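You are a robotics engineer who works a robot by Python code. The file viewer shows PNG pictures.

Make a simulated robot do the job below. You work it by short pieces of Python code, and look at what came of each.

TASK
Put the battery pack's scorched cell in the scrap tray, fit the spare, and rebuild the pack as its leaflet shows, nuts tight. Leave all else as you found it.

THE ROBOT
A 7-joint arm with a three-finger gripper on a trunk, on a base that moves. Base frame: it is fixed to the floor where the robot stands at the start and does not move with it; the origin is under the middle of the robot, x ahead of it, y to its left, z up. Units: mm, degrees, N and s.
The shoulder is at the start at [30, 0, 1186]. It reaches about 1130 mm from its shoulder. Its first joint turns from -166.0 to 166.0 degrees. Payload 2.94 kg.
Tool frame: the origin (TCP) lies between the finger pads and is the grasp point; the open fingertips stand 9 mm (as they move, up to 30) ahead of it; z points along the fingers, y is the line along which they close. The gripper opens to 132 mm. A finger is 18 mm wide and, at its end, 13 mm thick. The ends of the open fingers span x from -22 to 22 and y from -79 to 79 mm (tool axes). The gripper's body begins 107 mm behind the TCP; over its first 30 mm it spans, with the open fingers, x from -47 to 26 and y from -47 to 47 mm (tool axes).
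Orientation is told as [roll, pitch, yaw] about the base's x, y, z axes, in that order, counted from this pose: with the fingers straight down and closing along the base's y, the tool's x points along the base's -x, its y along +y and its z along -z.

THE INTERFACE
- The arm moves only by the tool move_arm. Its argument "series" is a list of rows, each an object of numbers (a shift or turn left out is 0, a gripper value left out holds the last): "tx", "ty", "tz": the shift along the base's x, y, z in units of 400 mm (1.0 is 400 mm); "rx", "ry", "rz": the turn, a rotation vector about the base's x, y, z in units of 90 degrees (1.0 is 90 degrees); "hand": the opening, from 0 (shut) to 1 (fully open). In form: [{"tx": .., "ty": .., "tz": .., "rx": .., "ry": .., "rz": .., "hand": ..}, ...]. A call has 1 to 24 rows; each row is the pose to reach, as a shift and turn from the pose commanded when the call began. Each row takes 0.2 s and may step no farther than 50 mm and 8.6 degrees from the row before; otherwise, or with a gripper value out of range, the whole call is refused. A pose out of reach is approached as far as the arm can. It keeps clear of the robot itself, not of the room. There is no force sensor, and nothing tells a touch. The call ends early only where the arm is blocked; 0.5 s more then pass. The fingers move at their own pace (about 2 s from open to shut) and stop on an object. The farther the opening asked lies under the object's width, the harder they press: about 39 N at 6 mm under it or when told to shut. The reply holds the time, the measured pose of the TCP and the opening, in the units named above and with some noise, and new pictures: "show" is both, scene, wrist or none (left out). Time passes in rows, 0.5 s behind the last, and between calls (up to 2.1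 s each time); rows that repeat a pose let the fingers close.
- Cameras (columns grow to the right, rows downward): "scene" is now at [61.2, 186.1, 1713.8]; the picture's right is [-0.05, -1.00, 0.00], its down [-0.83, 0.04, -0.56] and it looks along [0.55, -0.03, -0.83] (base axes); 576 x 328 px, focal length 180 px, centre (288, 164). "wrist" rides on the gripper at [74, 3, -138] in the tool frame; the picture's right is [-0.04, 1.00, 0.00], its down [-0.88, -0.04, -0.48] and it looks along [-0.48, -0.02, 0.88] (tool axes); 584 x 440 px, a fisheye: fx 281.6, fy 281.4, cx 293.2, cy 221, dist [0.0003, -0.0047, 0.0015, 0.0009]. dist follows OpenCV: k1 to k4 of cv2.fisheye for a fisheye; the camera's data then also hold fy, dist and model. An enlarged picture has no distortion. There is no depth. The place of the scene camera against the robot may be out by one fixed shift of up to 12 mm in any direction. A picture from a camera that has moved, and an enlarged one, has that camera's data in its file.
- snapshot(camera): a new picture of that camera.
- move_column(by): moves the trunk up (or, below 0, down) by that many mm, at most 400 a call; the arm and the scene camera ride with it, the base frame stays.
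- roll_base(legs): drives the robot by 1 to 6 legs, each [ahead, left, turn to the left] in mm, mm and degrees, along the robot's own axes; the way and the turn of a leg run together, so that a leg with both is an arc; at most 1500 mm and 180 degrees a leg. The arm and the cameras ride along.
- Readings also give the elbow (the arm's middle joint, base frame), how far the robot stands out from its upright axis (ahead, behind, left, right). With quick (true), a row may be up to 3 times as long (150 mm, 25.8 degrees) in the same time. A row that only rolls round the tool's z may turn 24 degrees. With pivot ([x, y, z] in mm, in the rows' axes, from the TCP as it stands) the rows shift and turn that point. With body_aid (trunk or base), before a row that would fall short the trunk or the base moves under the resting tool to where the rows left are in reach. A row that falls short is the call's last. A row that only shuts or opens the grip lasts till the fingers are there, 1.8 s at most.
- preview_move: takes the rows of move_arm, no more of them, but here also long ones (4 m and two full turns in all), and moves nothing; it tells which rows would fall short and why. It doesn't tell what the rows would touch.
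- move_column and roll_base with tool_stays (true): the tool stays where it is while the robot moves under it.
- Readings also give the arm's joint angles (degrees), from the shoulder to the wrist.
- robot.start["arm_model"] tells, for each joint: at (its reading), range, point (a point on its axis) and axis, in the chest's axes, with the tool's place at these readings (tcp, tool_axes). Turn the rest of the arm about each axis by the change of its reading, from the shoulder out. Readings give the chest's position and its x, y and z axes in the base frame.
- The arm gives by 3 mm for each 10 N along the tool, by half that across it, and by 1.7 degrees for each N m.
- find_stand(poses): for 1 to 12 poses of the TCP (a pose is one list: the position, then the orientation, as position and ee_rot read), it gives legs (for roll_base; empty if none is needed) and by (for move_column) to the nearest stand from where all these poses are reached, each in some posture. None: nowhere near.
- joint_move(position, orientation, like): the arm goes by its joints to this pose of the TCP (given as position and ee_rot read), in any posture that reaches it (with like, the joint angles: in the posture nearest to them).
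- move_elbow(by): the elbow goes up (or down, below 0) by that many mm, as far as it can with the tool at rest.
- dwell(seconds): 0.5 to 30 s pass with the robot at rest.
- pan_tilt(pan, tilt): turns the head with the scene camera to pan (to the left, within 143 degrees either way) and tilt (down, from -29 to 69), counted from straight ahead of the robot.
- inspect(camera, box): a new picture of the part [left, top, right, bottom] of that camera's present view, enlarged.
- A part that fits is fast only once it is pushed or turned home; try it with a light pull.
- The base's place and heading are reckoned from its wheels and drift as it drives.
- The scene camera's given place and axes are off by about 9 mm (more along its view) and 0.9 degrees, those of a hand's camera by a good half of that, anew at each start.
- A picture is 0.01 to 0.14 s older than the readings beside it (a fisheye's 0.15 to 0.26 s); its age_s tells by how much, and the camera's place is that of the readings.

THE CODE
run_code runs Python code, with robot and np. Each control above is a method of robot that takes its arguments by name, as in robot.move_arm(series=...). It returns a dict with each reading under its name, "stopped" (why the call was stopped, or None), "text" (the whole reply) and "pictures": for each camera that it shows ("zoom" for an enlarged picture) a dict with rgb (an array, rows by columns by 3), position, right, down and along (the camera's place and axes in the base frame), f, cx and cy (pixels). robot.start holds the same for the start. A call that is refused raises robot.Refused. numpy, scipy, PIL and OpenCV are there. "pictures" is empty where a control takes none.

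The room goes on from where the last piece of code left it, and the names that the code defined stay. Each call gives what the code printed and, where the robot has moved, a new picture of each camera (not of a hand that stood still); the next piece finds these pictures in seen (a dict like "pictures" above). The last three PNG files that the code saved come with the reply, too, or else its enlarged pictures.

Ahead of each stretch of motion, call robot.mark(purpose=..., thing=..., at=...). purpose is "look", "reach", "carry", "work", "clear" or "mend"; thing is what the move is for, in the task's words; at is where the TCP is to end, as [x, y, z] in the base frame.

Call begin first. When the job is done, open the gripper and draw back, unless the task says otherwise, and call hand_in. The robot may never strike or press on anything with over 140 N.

Request:
begin()

```text
The code runs in /workdir/runs/start0.
time_s: 0.0
position: [486.5, -110.2, 1024.1]
ee_rot: [0.0, 0.1, -0.1]
width: 132.1
joint angles: [13.9, 6.3, 22.2, 111.6, 0.1, 39.8, -13.9]
elbow: [192.9, -38.4, 1587.0]
trunk travel left (down, up): [-250.0, 290.0]
robot x, y, heading: [-4.2, 4.7, -0.1]
stands out: [546.0, 289.0, 272.0, 270.0]
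chest position: [4.6, 0.4, 1186.3]
chest axes: [[1.0, 0.0, -0.0037], [0.0, 1.0, -0.0002], [0.0037, 0.0002, 1.0]]
head pan, tilt: [-2.8, 56.0]
at 0 s; pictures: scene, wrist
```

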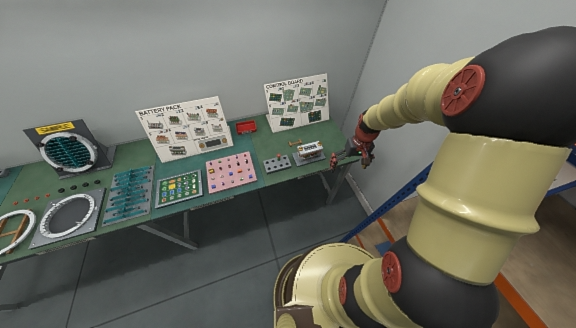

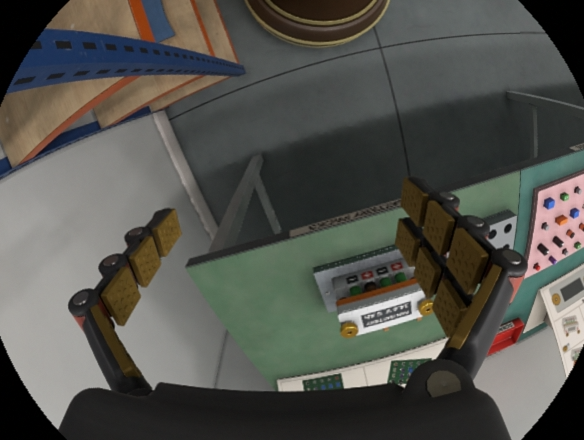

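```python
print(robot.start.keys())
print(robot.start['arm_model'])
from PIL import Image
import cv2
def save(p,name,scale=1):
    im=Image.fromarray(p['rgb'] if isinstance(p,dict) else p)
    if scale!=1: im=im.resize((int(im.width*scale),int(im.height*scale)),Image.LANCZOS)
    im.save(name)
for k,v in robot.start['pictures'].items():
    print(k,{a:b for a,b in v.items() if a!='rgb'})
r=robot.inspect(camera='scene',box=[130,90,240,170]); save(r['pictures']['zoom'],'a.png');print(r['text'], r['pictures']['zoom']['rgb'].shape)
r=robot.inspect(camera='scene',box=[255,125,345,185]); save(r['pictures']['zoom'],'b.png')
r=robot.inspect(camera='scene',box=[220,60,340,150]); save(r['pictures']['zoom'],'c.png')
```

```text
dict_keys(['stopped', 'text', 'time_s', 'position', 'ee_rot', 'width', 'joint angles', 'elbow', 'trunk travel left (down, up)', 'robot x, y, heading', 'stands out', 'chest position', 'chest axes', 'head pan, tilt', 'pictures', 'arm_model'])
{'at': [13.89, 6.27, 22.22, 111.56, 0.05, 39.8, -13.93], 'range': [[-164.0, 164.0], [-84.0, 118.0], [-26.0, 95.0], [2.0, 147.0], [-164.0, 164.0], [-115.0, 115.0], [-172.0, 172.0]], 'point': [[26.2, -0.2, -176.8], [25.6, -0.2, 1.2], [48.5, -6.1, 223.5], [186.8, -40.5, 400.7], [300.4, -68.5, 326.6], [476.1, -111.7, 112.0], [476.6, -111.7, 42.0]], 'axis': [[0.0037, 0.0002, -1.0], [0.2401, 0.9708, 0.0011], [0.2401, 0.9708, 0.0011], [0.2401, 0.9708, 0.0011], [0.6262, -0.154, -0.7643], [0.2408, 0.9706, 0.0016], [0.0065, 0.0001, -1.0]], 'slides': [False, False, False, False, False, False, False], 'tcp': [477.9, -111.7, -155.9], 'tool_axes': [[-1.0, 0.0, -0.0065], [0.0, 1.0, 0.0001], [0.0065, 0.0001, -1.0]]}
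scene {'position': array([  61.2,  186.1, 1713.8]), 'right': array([-4.940e-02, -9.988e-01,  3.000e-04]), 'down': array([-0.8305,  0.0408, -0.5556]), 'along': array([ 0.5549, -0.0277, -0.8315]), 'f': 179.6, 'cx': 288.0, 'cy': 164.0, 'age_s': 0.036}
wrist {'position': array([ 411.3, -108.3, 1161.8]), 'right': array([ 0.0444,  0.999 , -0.002 ]), 'down': array([ 0.879 , -0.0381,  0.4753]), 'along': array([ 0.4747, -0.0228, -0.8799]), 'f': 281.6, 'cx': 293.2, 'cy': 221.0, 'fy': 281.4, 'dist': array([ 0.0003, -0.0047,  0.0015,  0.0009]), 'model': 'fisheye', 'age_s': 0.161}
4.10 times; it has an f, cx and cy of its own (328, 576, 3)
at 0 s; pictures: a.png, b.png, c.png
```

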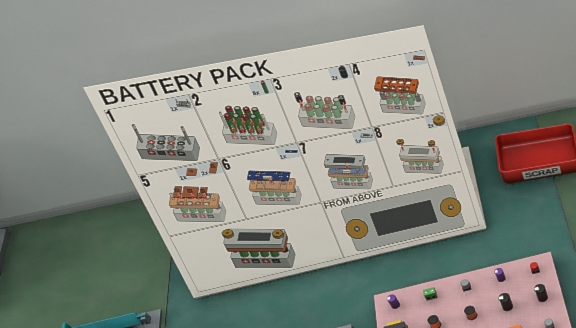

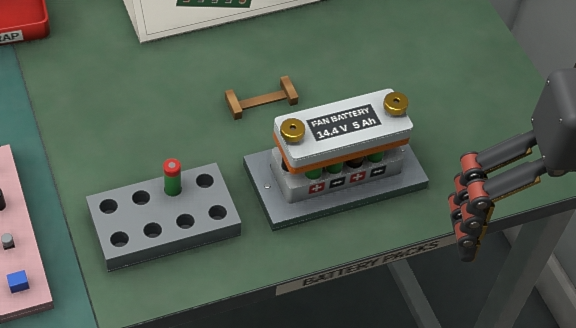

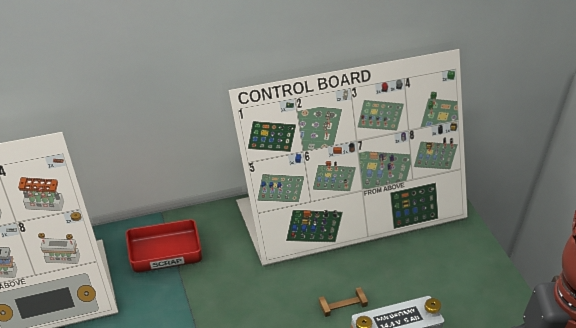

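```python
def zoom(cam,box,name=None,scale=2):
    r=robot.inspect(camera=cam,box=list(box)); p=r['pictures']['zoom']
    if name: save(p,name,scale)
    return p
zoom('scene',[138,103,190,135],'a.png')
zoom('scene',[178,95,230,127],'b.png')
zoom('scene',[145,122,197,154],'c.png')
```

```text
at 0 s; pictures: a.png, b.png, c.png
```

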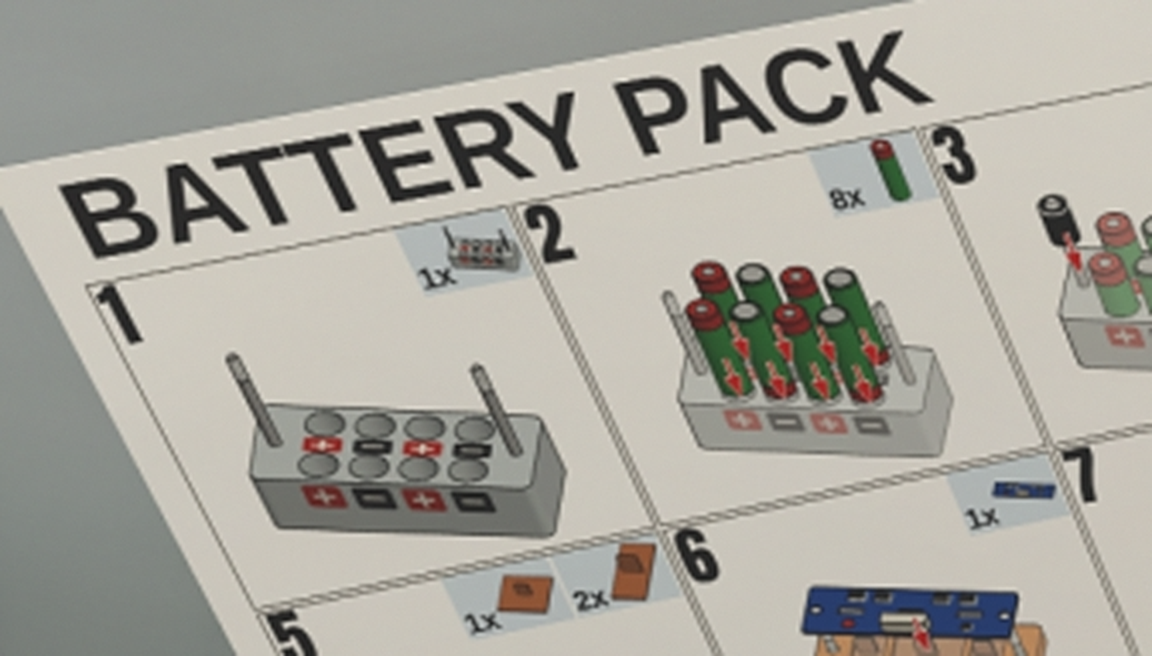

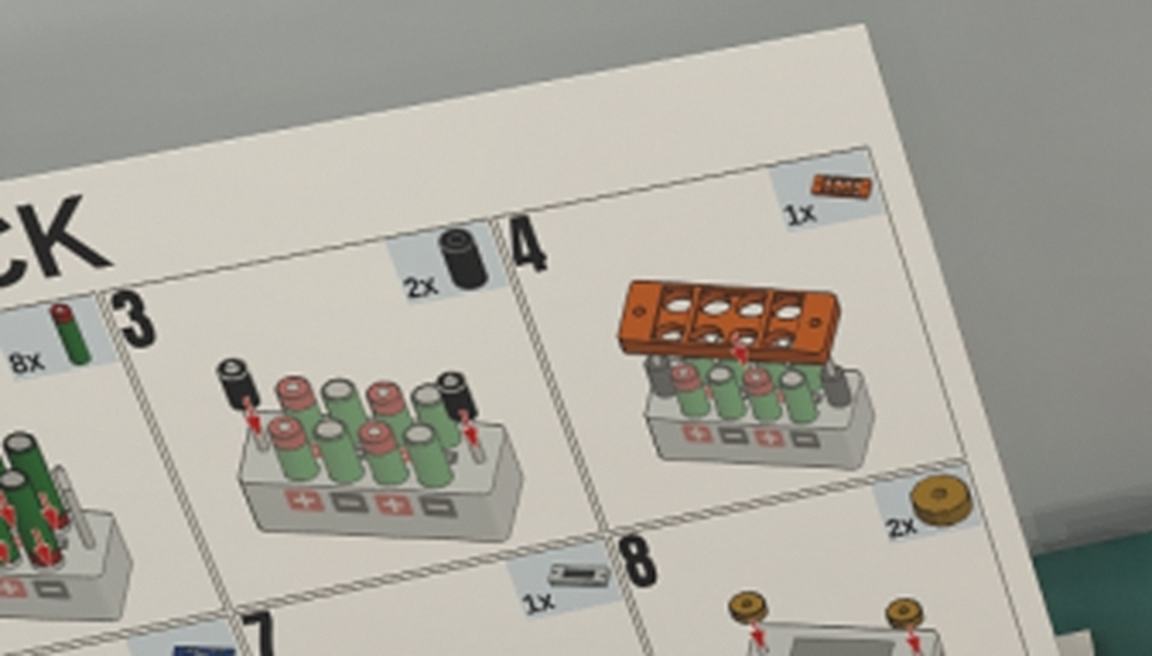

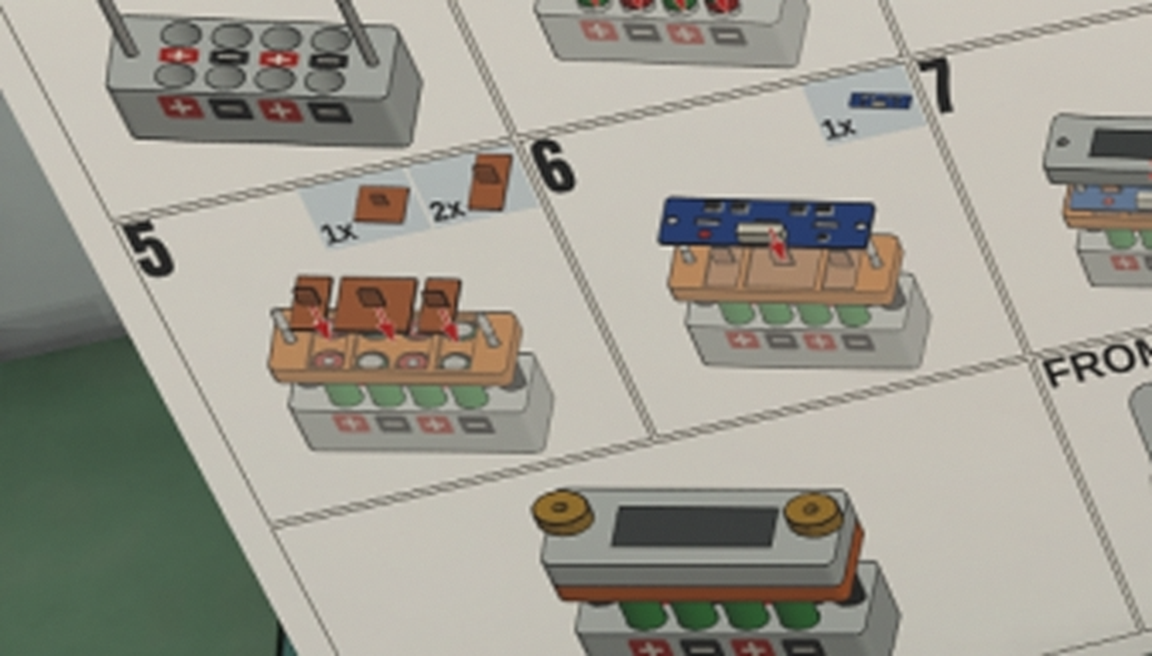

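```python
zoom('scene',[182,115,234,147],'a.png')
zoom('scene',[283,135,335,170],'b.png')
zoom('wrist',[300,230,460,350],'c.png')
```

```text
at 0 s; pictures: a.png, b.png, c.png
```

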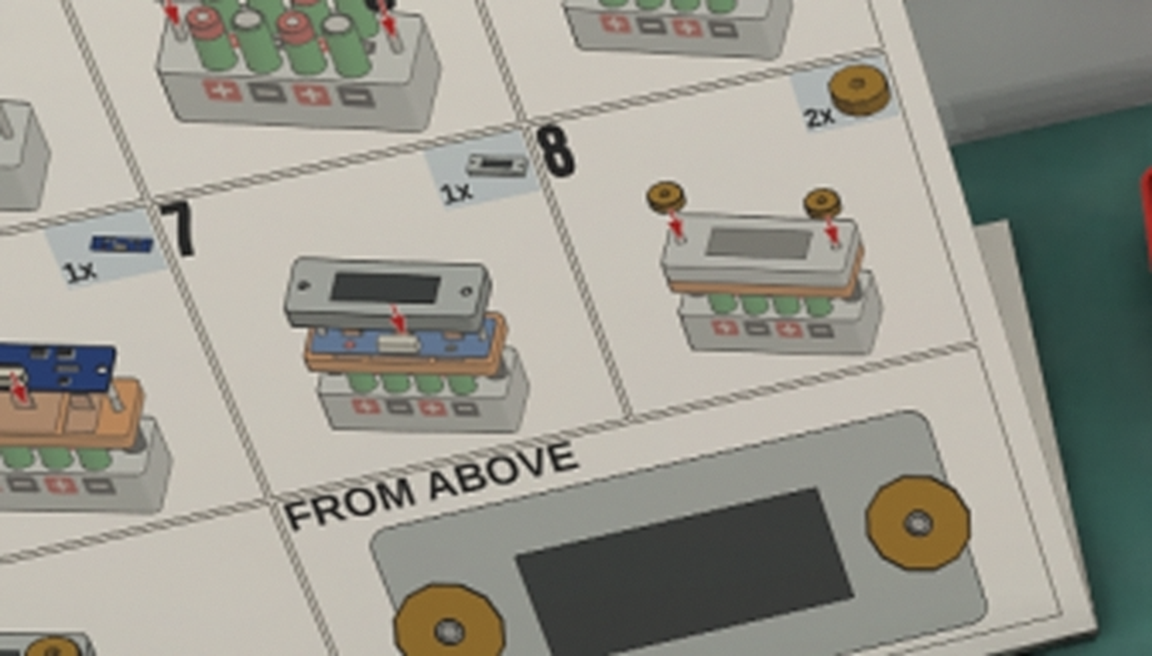

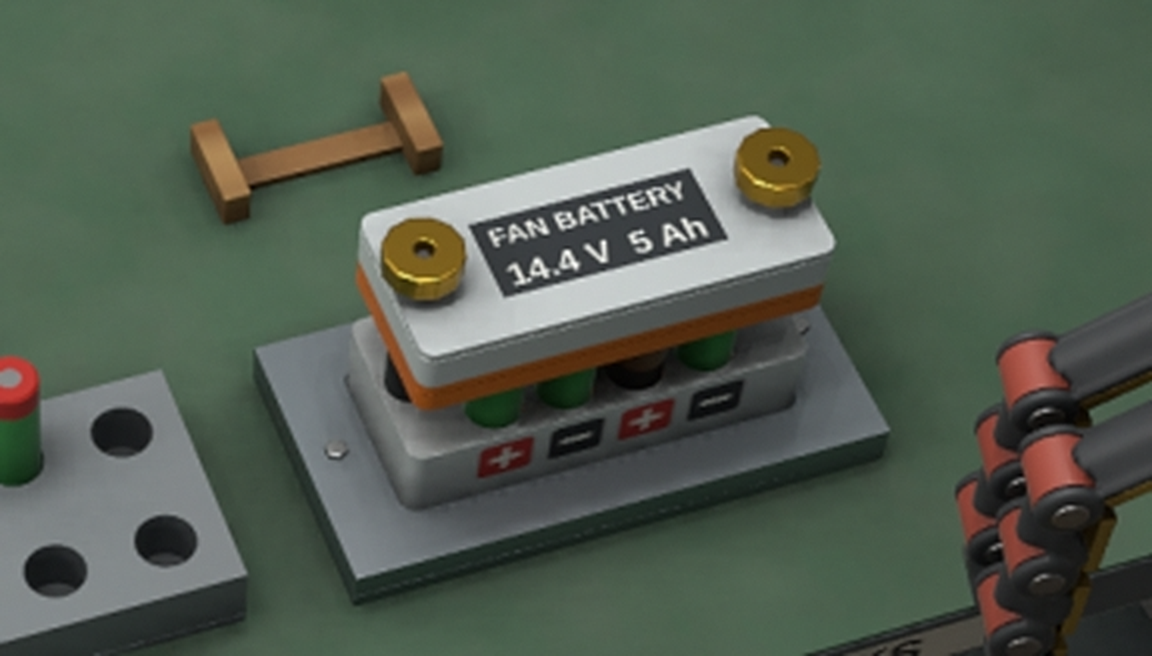

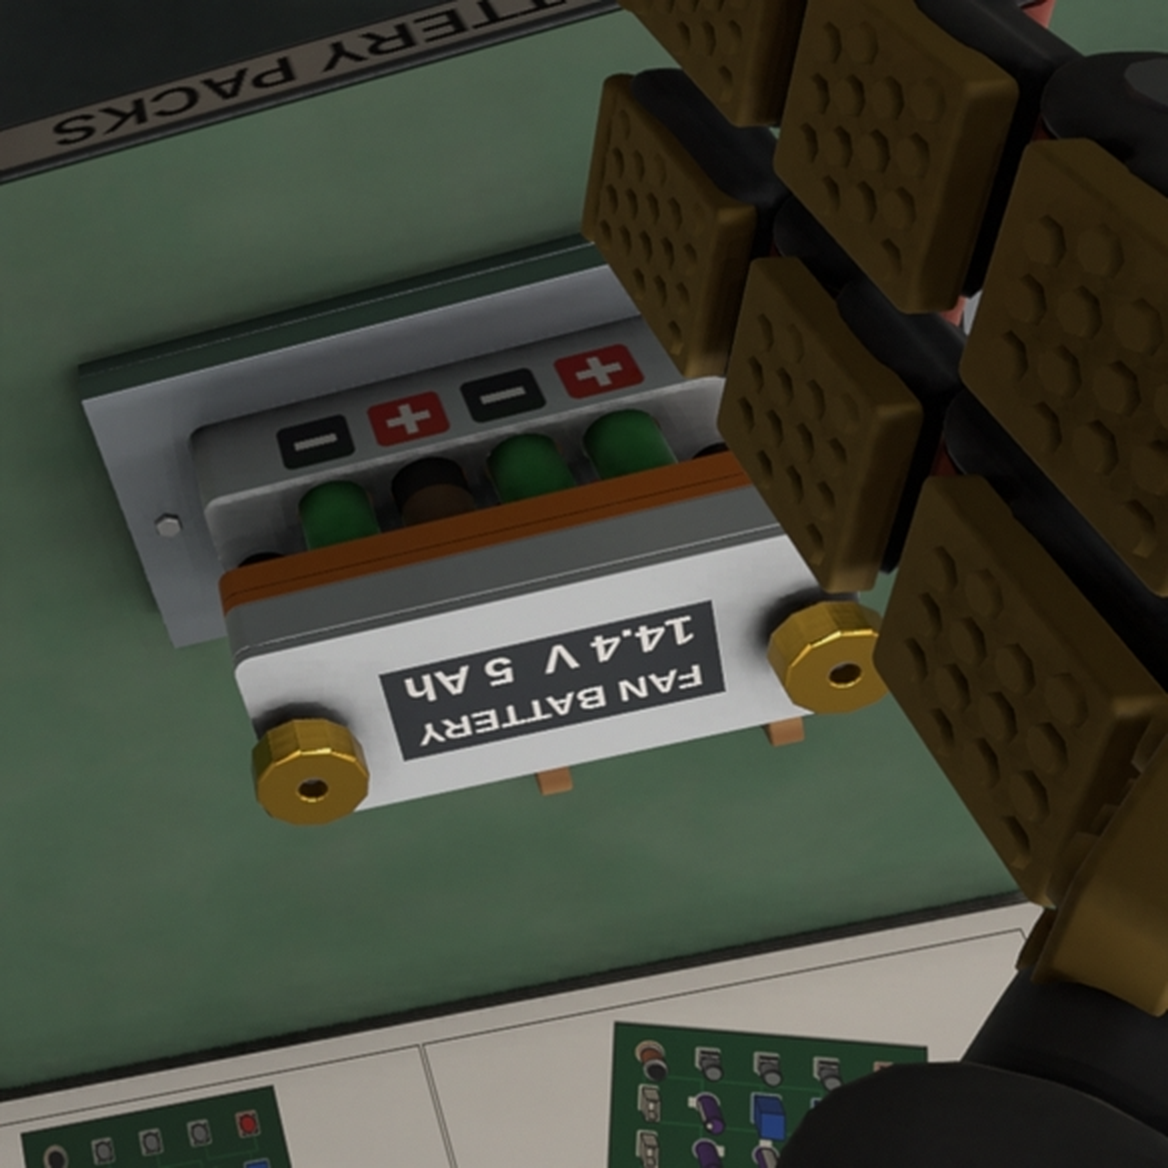

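```python
def ray(p,u,v):
    if p.get('model')=='fisheye':
        K=np.array([[p['f'],0,p['cx']],[0,p['fy'],p['cy']],[0,0,1.]])
        xd=(u-p['cx'])/p['f']; yd=(v-p['cy'])/p['fy']; td=np.hypot(xd,yd); th=td; k=p['dist']
        for i in range(20):
            th=td/(1+k[0]*th**2+k[1]*th**4+k[2]*th**6+k[3]*th**8)
        s=np.sin(th)/max(td,1e-9)
        d=np.array([xd*s,yd*s,np.cos(th)])
    else:
        d=np.array([(u-p['cx'])/p['f'],(v-p['cy'])/p['f'],1.])
    R=np.array([p['right'],p['down'],p['along']]).T
    d=R@d
    return np.array(p['position'],float),d/np.linalg.norm(d)
def proj(p,X):
    R=np.array([p['right'],p['down'],p['along']]).T
    c=np.linalg.solve(R,(np.array(X,float)-p['position']))
    if p.get('model')=='fisheye':
        r=np.hypot(c[0],c[1]); th=np.arctan2(r,c[2]); k=p['dist']
        td=th*(1+k[0]*th**2+k[1]*th**4+k[2]*th**6+k[3]*th**8)
        return np.array([p['cx']+p['f']*td*c[0]/r,p['cy']+p['fy']*td*c[1]/r])
    return np.array([p['cx']+p['f']*c[0]/c[2],p['cy']+p['f']*c[1]/c[2]])
def onz(p,u,v,z):
    o,d=ray(p,u,v); return o+d*(z-o[2])/d[2]
def tri(*rays):
    A=np.zeros((3,3));b=np.zeros(3)
    for o,d in rays:
        M=np.eye(3)-np.outer(d,d);A+=M;b+=M@o
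    X=np.linalg.solve(A,b)
    return X,[round(float(np.linalg.norm((np.eye(3)-np.outer(d,d))@(X-o))),2) for o,d in rays]
np.set_printoptions(precision=1,suppress=True)
S0=zoom('scene',[283,135,335,170]); W0=zoom('wrist',[300,230,460,350])
for p in (S0,W0): print({a:b for a,b in p.items() if a!='rgb'},p['rgb'].shape)
pts={'nutL':((424,247),(845,674)),'nutR':((778,157),(313,789)),'lab fl':((503,297),(712,601)),'lab fr':((728,238),(380,674)),'lab bl':((470,225),(725,692)),'lab br':((692,168),(404,760)),
'plate fr':((889,429),(82,400)),'plate fr bot':((885,460),(78,366)),'+1':((505,457),(598,372)),'-4':((716,401),(315,442))}
for k,(a,b) in pts.items():
    print(k,tri(ray(S0,a[0]/2,a[1]/2),ray(W0,b[0]/2,b[1]/2)))
```

```text
{'position': array([  61.2,  186.1, 1713.8]), 'right': array([-0., -1.,  0.]), 'down': array([-0.8,  0. , -0.6]), 'along': array([ 0.6, -0. , -0.8]), 'f': 1682.7, 'cx': 91.2, 'cy': 271.8, 'age_s': 0.036} (328, 576, 3)
{'position': array([ 411.3, -108.3, 1161.8]), 'right': array([ 0.,  1., -0.]), 'down': array([ 0.9, -0. ,  0.5]), 'along': array([ 0.5, -0. , -0.9]), 'f': 820.0, 'cx': -19.9, 'cy': 45.1, 'age_s': 0.161} (584, 584, 3)
nutL (array([713. ,  78.6, 897.1]), [0.02, 0.02])
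nutR (array([748.1, -38.3, 894.1]), [1.65, 1.65])
lab fl (array([704.7,  53.5, 881.6]), [0.39, 0.39])
lab fr (array([727.2, -21. , 879.4]), [0.98, 0.98])
lab bl (array([733.3,  61.1, 882.9]), [0.65, 0.65])
lab br (array([755.3, -13.2, 881.2]), [1.24, 1.24])
plate fr (array([716.6, -87.1, 785.7]), [0.95, 0.95])
plate fr bot (array([713.2, -87.4, 773.3]), [1.55, 1.55])
+1 (array([692. ,  48.7, 812.4]), [0.34, 0.34])
-4 (array([714.1, -24.5, 809.8]), [1.16, 1.16])
at 0 s; pictures: 011_zoom.png, 012_zoom.png
```

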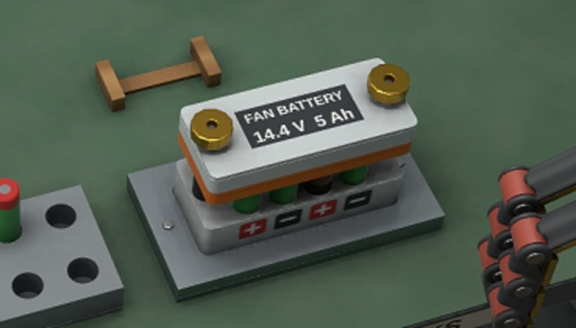

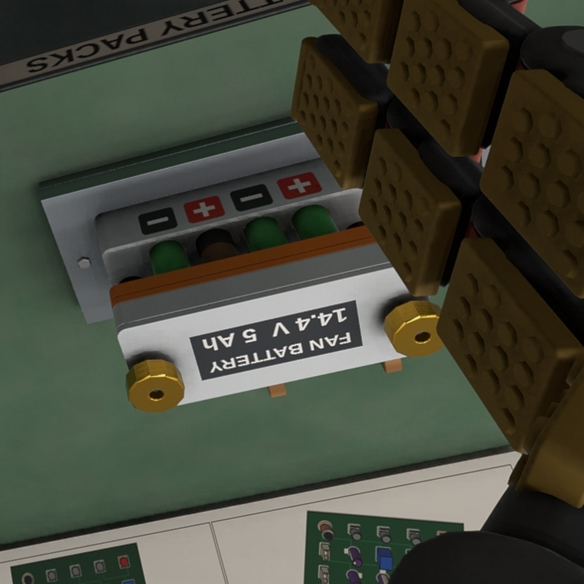

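```python
np.set_printoptions(precision=2,suppress=True)
def projN(p,X):
    R=np.array([p['right'],p['down'],p['along']]).T
    c=(np.asarray(X,float)-p['position'])@np.linalg.inv(R).T
    if p.get('model')=='fisheye':
        r=np.hypot(c[...,0],c[...,1])+1e-9; th=np.arctan2(r,c[...,2]); k=p['dist']
        td=th*(1+k[0]*th**2+k[1]*th**4+k[2]*th**6+k[3]*th**8)
        return np.stack([p['cx']+p['f']*td*c[...,0]/r,p['cy']+p['fy']*td*c[...,1]/r],-1)
    return np.stack([p['cx']+p['f']*c[...,0]/c[...,2],p['cy']+p['f']*c[...,1]/c[...,2]],-1)
def ortho(ps,z,x0,x1,y0,y1,s=1.5,grid=50):
    xs=np.arange(x1,x0,-1/s); ys=np.arange(y1,y0,-1/s)
    X=np.stack(list(np.meshgrid(xs,ys,indexing='ij'))+[np.full((len(xs),len(ys)),z)],-1)
    out=np.zeros((len(xs),len(ys),3),np.uint8)
    for p in ps:
        uv=projN(p,X).astype(np.float32); h,w=p['rgb'].shape[:2]
        m=(uv[...,0]>1)&(uv[...,0]<w-2)&(uv[...,1]>1)&(uv[...,1]<h-2)
        im=cv2.remap(np.ascontiguousarray(p['rgb']),uv[...,0]-.5,uv[...,1]-.5,cv2.INTER_CUBIC); out[m]=im[m]
    if grid:
        for x in np.arange(np.ceil(x0/grid)*grid,x1,grid):
            r=int((x1-x)*s); cv2.line(out,(0,r),(out.shape[1],r),(255,255,0),1); cv2.putText(out,str(int(x)),(2,r-2),0,0.45,(255,255,255),1)
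        for y in np.arange(np.ceil(y0/grid)*grid,y1,grid):
            c=int((y1-y)*s); cv2.line(out,(c,0),(c,out.shape[0]),(255,255,0),1); cv2.putText(out,str(int(y)),(c+2,12),0,0.45,(255,255,255),1)
    return out
ps=[zoom('scene',[180,80,380,200])]+[zoom('scene',b) for b in ([220,105,316,160],[275,105,371,160],[220,135,316,190],[275,130,371,185])]
Image.fromarray(ortho(ps,773,500,1150,-250,550)).save('a.png')
save(zoom('scene',[150,150,450,328]),'b.png',2)
save(zoom('wrist',[0,0,584,440]),'c.png',2)
```

```text
at 0 s; pictures: a.png, b.png, c.png
```

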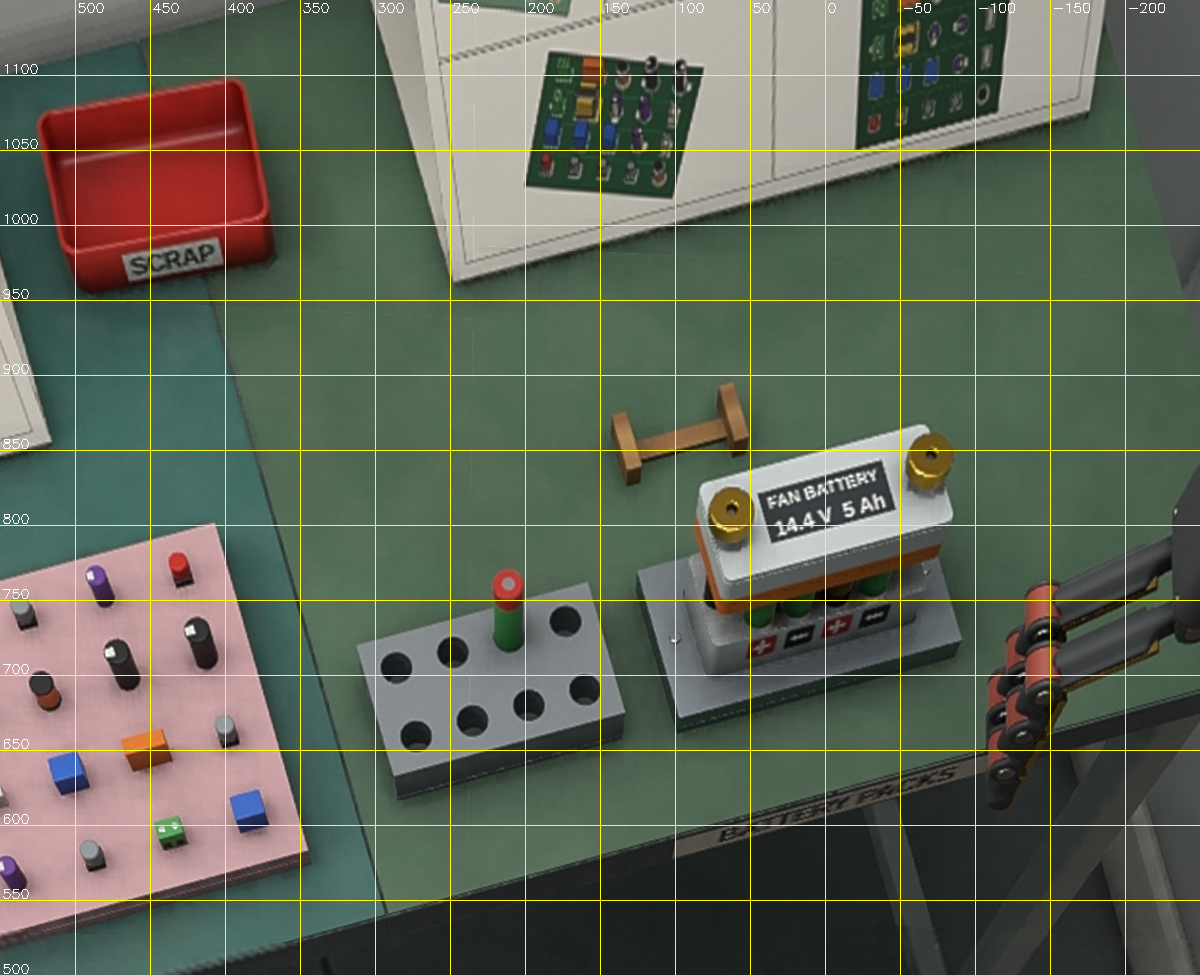

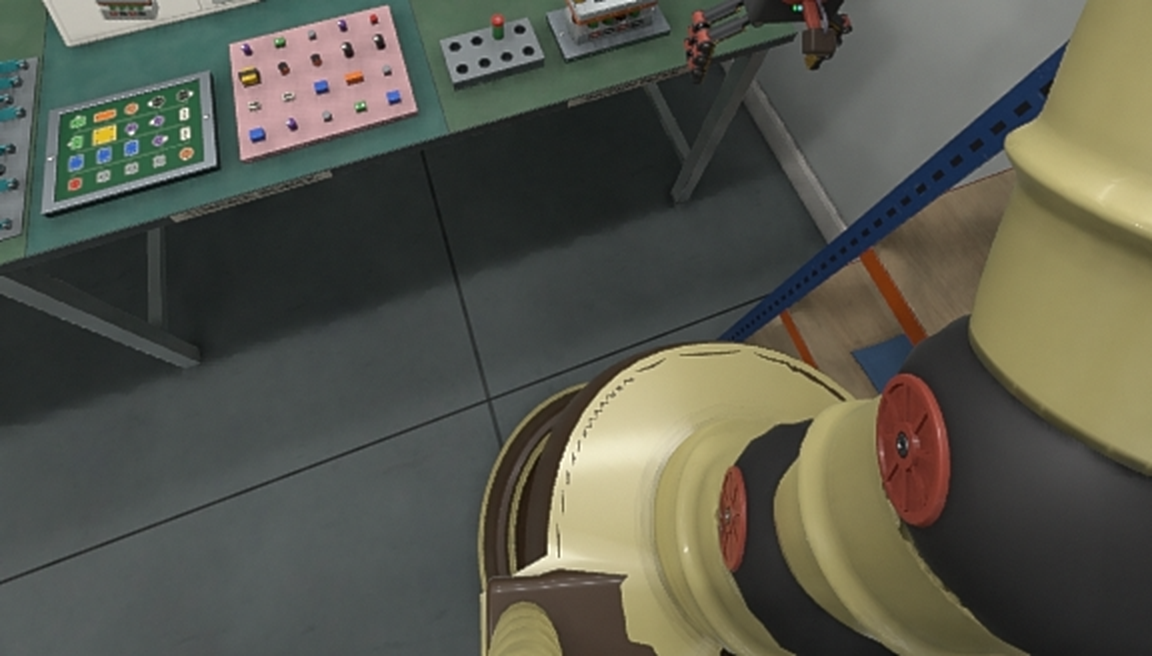

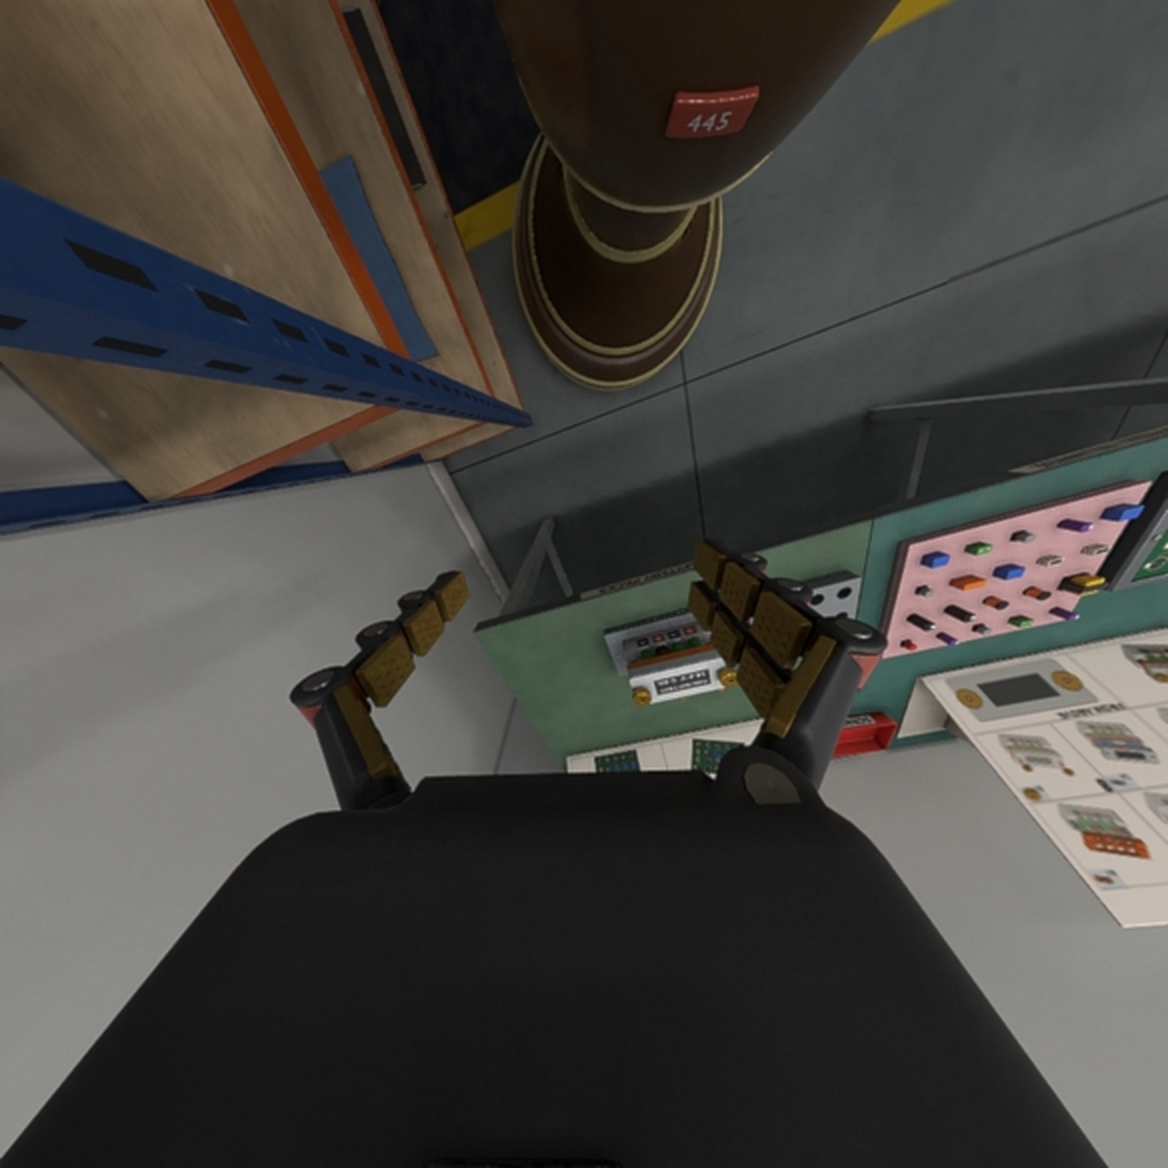

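```python
r=robot.find_stand(poses=[[713,78,920,0,0,0],[748,-38,920,0,0,0],[1005,440,860,0,0,15],[700,210,860,0,0,15],[780,-170,800,0,0,-75]])
print(r['text'])
r=robot.snapshot(camera='wrist'); print(r['text']); print(r.keys())
save(zoom('wrist',[90,190,210,310]),'a.png',2)
save(zoom('wrist',[380,165,520,305]),'b.png',2)
save(zoom('scene',[325,130,385,175]),'c.png',2)
```

```text
legs: [[375.0, 75.0, 0.0]]
by: 0.0
taken
dict_keys(['stopped', 'text', 'taken', 'pictures'])
at 0 s; pictures: scene, wrist, a.png, b.png, c.png
```

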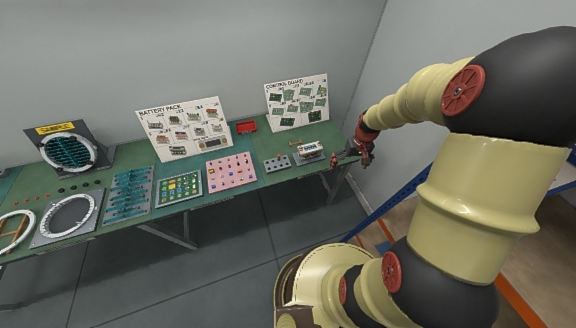

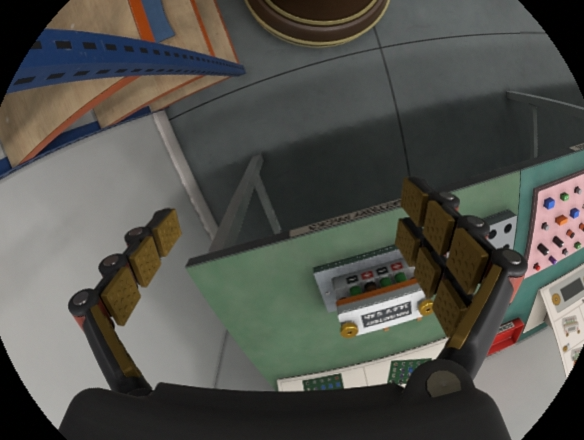

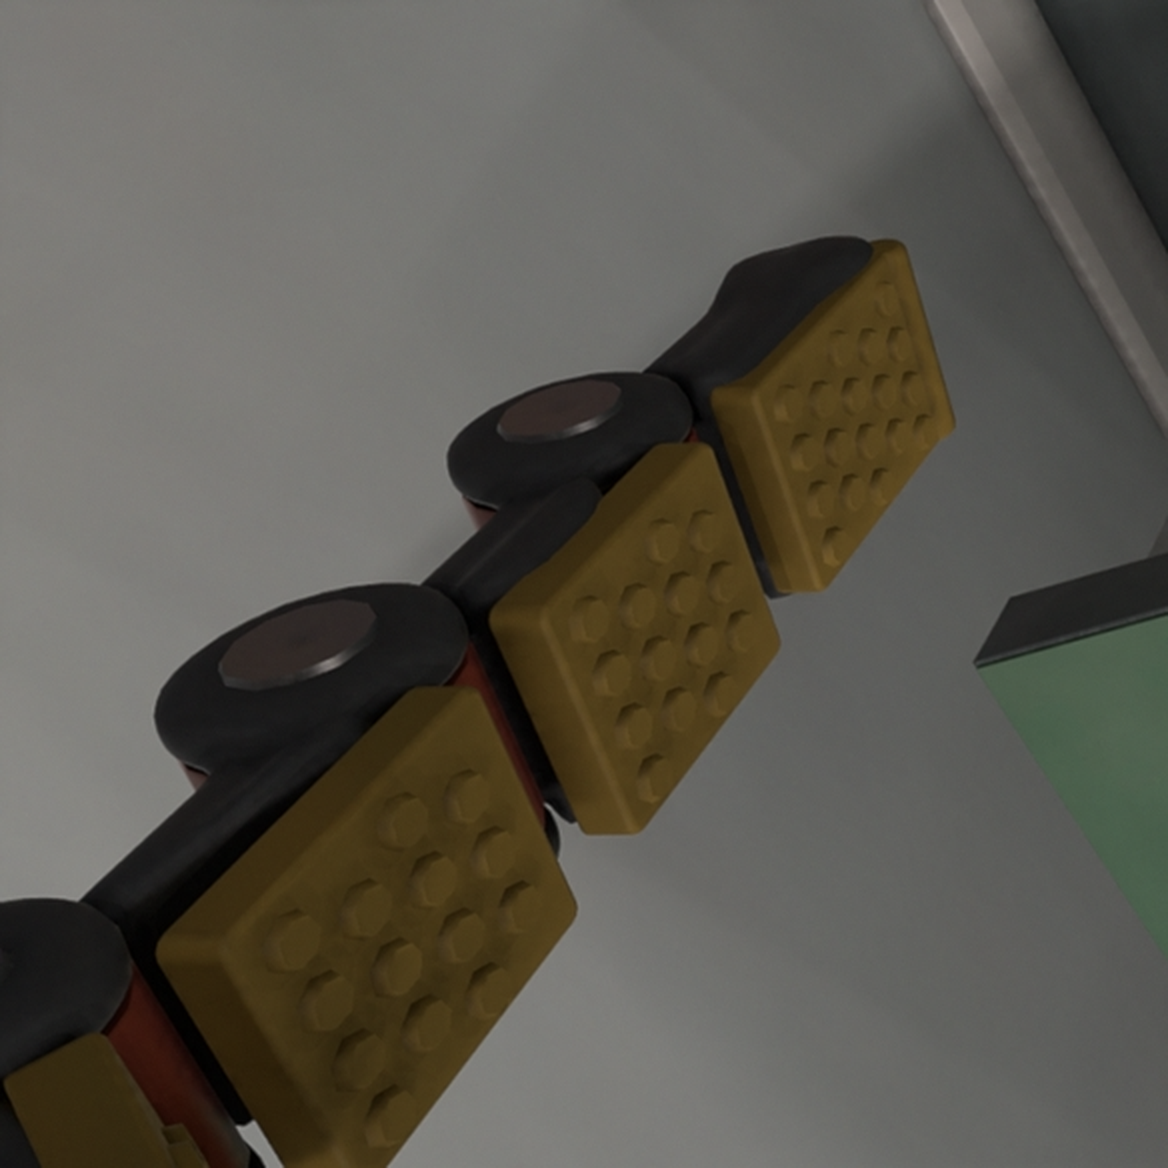

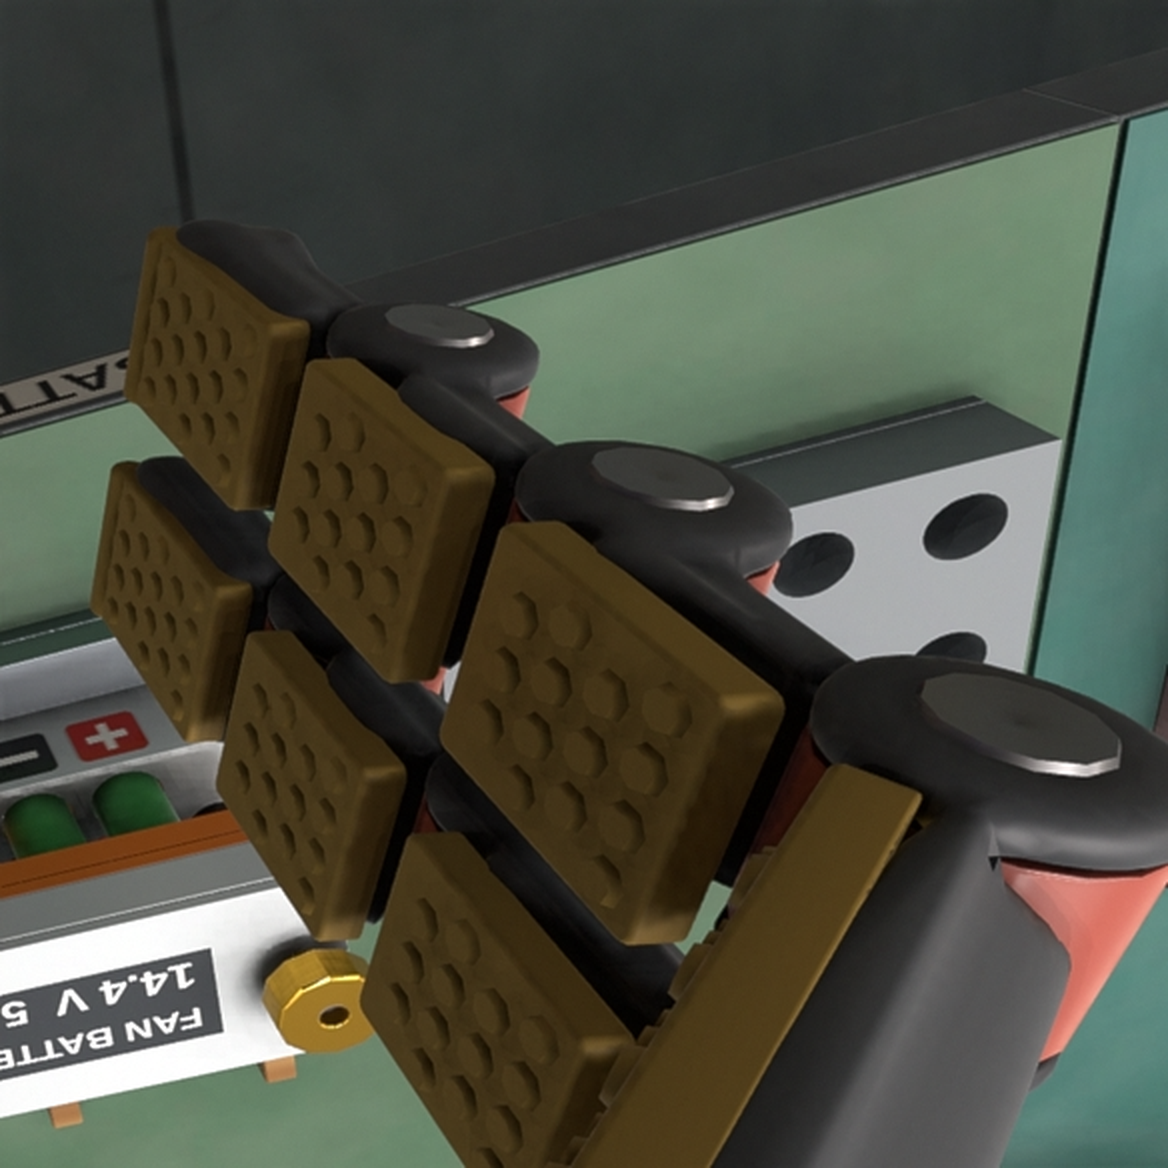

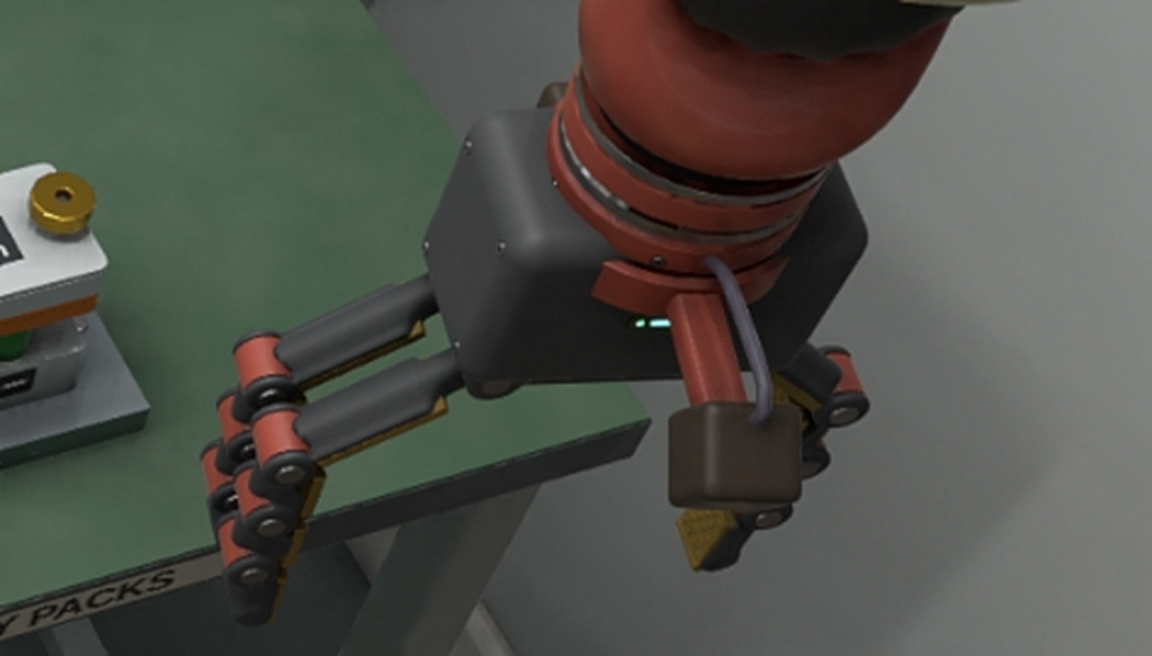

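```python
p0=np.array(robot.start['position'])
for name,P,yaw in [('tray',[1005,440,850],15),('tray hi',[1005,440,950],15),('nutL',[713,78,920],0),('rack',[690,210,850],15),('bench',[780,-170,800],-75),('bench2',[640,60,800],-75)]:
    d=(np.array(P)-[250,180,0]-p0)/400
    r=robot.preview_move(series=[dict(tx=d[0],ty=d[1],tz=d[2],rz=yaw/90)])
    print(name,r['text'])
WO=[zoom('wrist',[90,190,210,310]),zoom('wrist',[380,165,520,305])]
WS=robot.snapshot(camera='wrist')['pictures']['wrist']
print(robot.start['text'])
```

```text
tray every row is in reach
tray hi every row is in reach
nutL every row is in reach
rack every row is in reach
bench every row is in reach
bench2 every row is in reach
time_s: 0.0
position: [486.5, -110.2, 1024.1]
ee_rot: [0.0, 0.1, -0.1]
width: 132.1
joint angles: [13.9, 6.3, 22.2, 111.6, 0.1, 39.8, -13.9]
elbow: [192.9, -38.4, 1587.0]
trunk travel left (down, up): [-250.0, 290.0]
robot x, y, heading: [-4.2, 4.7, -0.1]
stands out: [546.0, 289.0, 272.0, 270.0]
chest position: [4.6, 0.4, 1186.3]
chest axes: [[1.0, 0.0, -0.0037], [0.0, 1.0, -0.0002], [0.0037, 0.0002, 1.0]]
head pan, tilt: [-2.8, 56.0]
at 0 s; pictures: scene, wrist, 032_zoom.png, 033_zoom.png
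```

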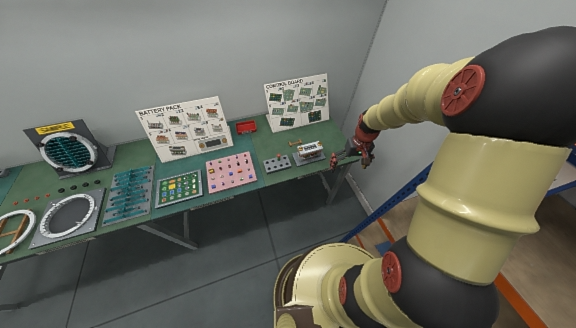

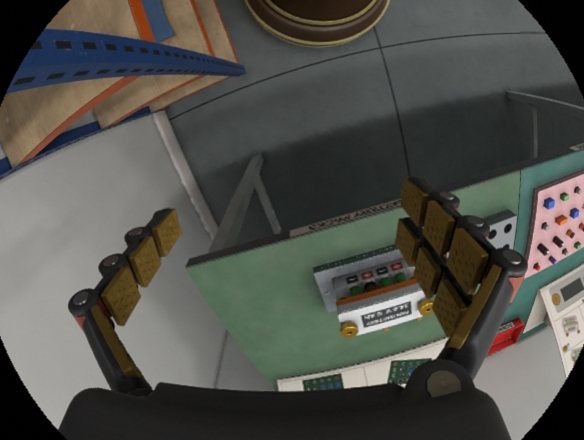

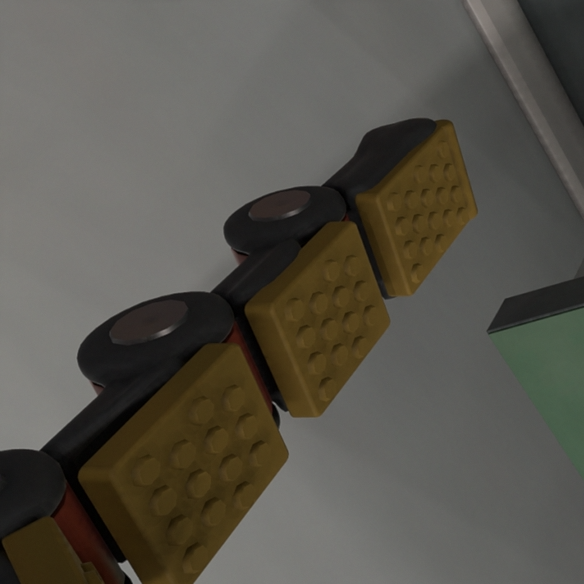

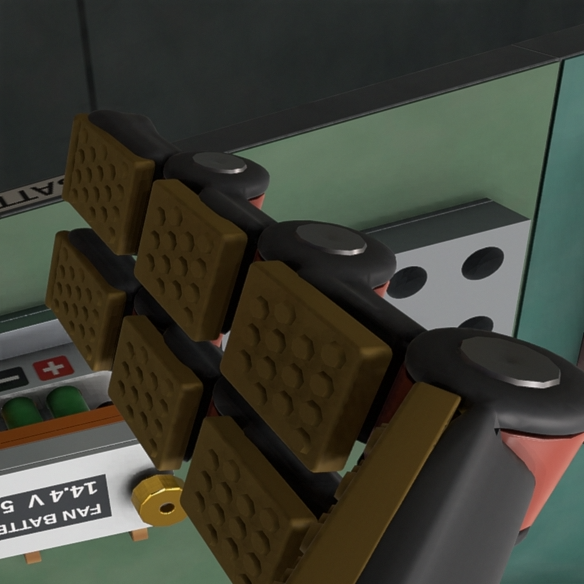

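```python
robot.mark(purpose='reach',thing='left nut of the battery pack',at=[736,70,1024])
r=robot.roll_base(legs=[[250,180,0]]); print(r['text'])
last=r
```

```text
time_s: 2.6
position: [733.4, 60.7, 1025.4]
ee_rot: [-0.1, 0.0, -0.3]
width: 132.1
joint angles: [13.9, 6.1, 22.2, 111.7, 0.0, 39.8, -13.9]
elbow: [440.9, 135.5, 1588.1]
trunk travel left (down, up): [-250.0, 290.0]
robot x, y, heading: [246.6, 177.8, -0.2]
stands out: [545.0, 288.0, 271.0, 270.0]
chest position: [255.5, 175.6, 1186.2]
chest axes: [[1.0, -0.0075, -0.0035], [0.0075, 1.0, 0.0003], [0.0035, -0.0003, 1.0]]
head pan, tilt: [-2.8, 56.0]
at 3 s; pictures: scene, wrist
```

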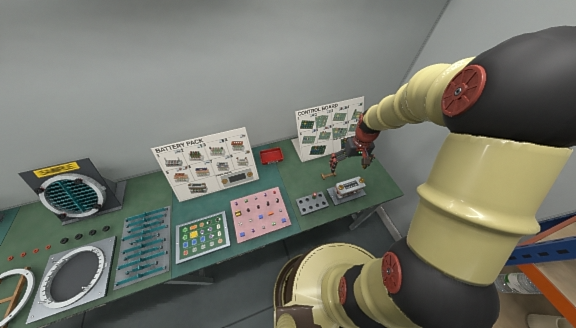

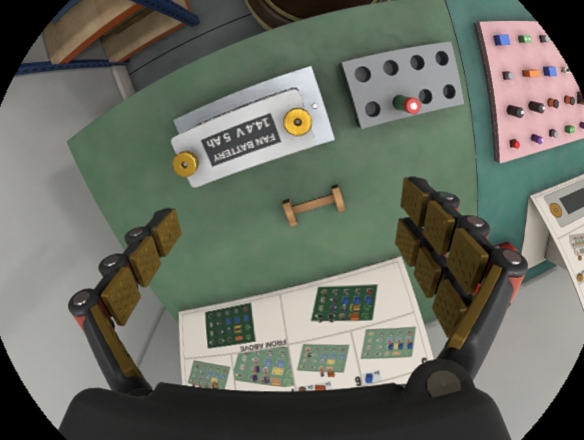

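```python
np.set_printoptions(precision=4,suppress=True)
for i in range(5):
    p=robot.snapshot(camera='wrist')['pictures']['wrist']; print(p['position'],p['right'],p['along'])
print(last['pictures']['wrist']['position'],last['pictures']['wrist']['right'],last['pictures']['wrist']['along'])
print(repr(last['position']),repr(last['ee_rot']))
W1=zoom('wrist',[165,50,345,200],'a.png')
W1b=zoom('wrist',[270,30,480,240],'b.png')
S1=zoom('scene',[290,160,380,220],'c.png')
print({a:b for a,b in W1.items() if a!='rgb'})
```

```text
[ 659.6   62.7 1162.6] [0.0497 0.9988 0.0001] [ 0.4736 -0.0235 -0.8804]
[ 659.6   62.7 1162.6] [0.0497 0.9988 0.0001] [ 0.4736 -0.0235 -0.8804]
[ 659.6   62.7 1162.6] [0.0497 0.9988 0.0001] [ 0.4736 -0.0235 -0.8804]
[ 659.6   62.7 1162.6] [0.0497 0.9988 0.0001] [ 0.4736 -0.0235 -0.8804]
[ 659.6   62.7 1162.6] [0.0497 0.9988 0.0001] [ 0.4736 -0.0235 -0.8804]
Traceback (most recent call last):
  File "code9", line 4, in <module>
    print(last['pictures']['wrist']['position'],last['pictures']['wrist']['right'],last['pictures']['wrist']['along'])
          ~~~~~~~~~~~~~~~~^^^^^^^^^
KeyError: 'wrist'
at 3 s; pictures: none, as the robot has not moved
```

```python
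print(repr(last['position']),repr(last['ee_rot']))
W1=zoom('wrist',[165,50,345,200],'a.png')
W1b=zoom('wrist',[270,30,480,240],'b.png')
S1=zoom('scene',[290,160,380,220],'c.png')
print({a:b for a,b in W1.items() if a!='rgb'})
from scipy.spatial.transform import Rotation as Rot
R0=np.diag([-1.,1,-1])
def Rtool(e): return Rot.from_euler('xyz',e,degrees=True).as_matrix()@R0
def camR(p): return np.array([p['right'],p['down'],p['along']]).T
for rd,p in ((robot.start,robot.start['pictures']['wrist']),(last,W1)):
    Rt=Rtool(rd['ee_rot']); print(Rt.T@(p['position']-np.array(rd['position']))); print(Rt.T@camR(p))
```

```text
[733.4, 60.7, 1025.4] [-0.1, 0.0, -0.3]
{'position': array([ 659.6,   62.7, 1162.6]), 'right': array([0.0497, 0.9988, 0.0001]), 'down': array([ 0.8793, -0.0439,  0.4741]), 'along': array([ 0.4736, -0.0235, -0.8804]), 'f': 745.5, 'cx': 424.7, 'cy': 603.4, 'age_s': 0.157}
[  75.4434    1.7687 -137.5685]
[[-0.0427 -0.8782 -0.4763]
 [ 0.9991 -0.0366 -0.022 ]
 [ 0.0019 -0.4768  0.8791]]
[  73.8095    1.3741 -137.2026]
[[-0.0445 -0.8795 -0.4737]
 [ 0.999  -0.0401 -0.0195]
 [-0.0018 -0.474   0.8804]]
at 3 s; pictures: a.png, b.png, c.png
```

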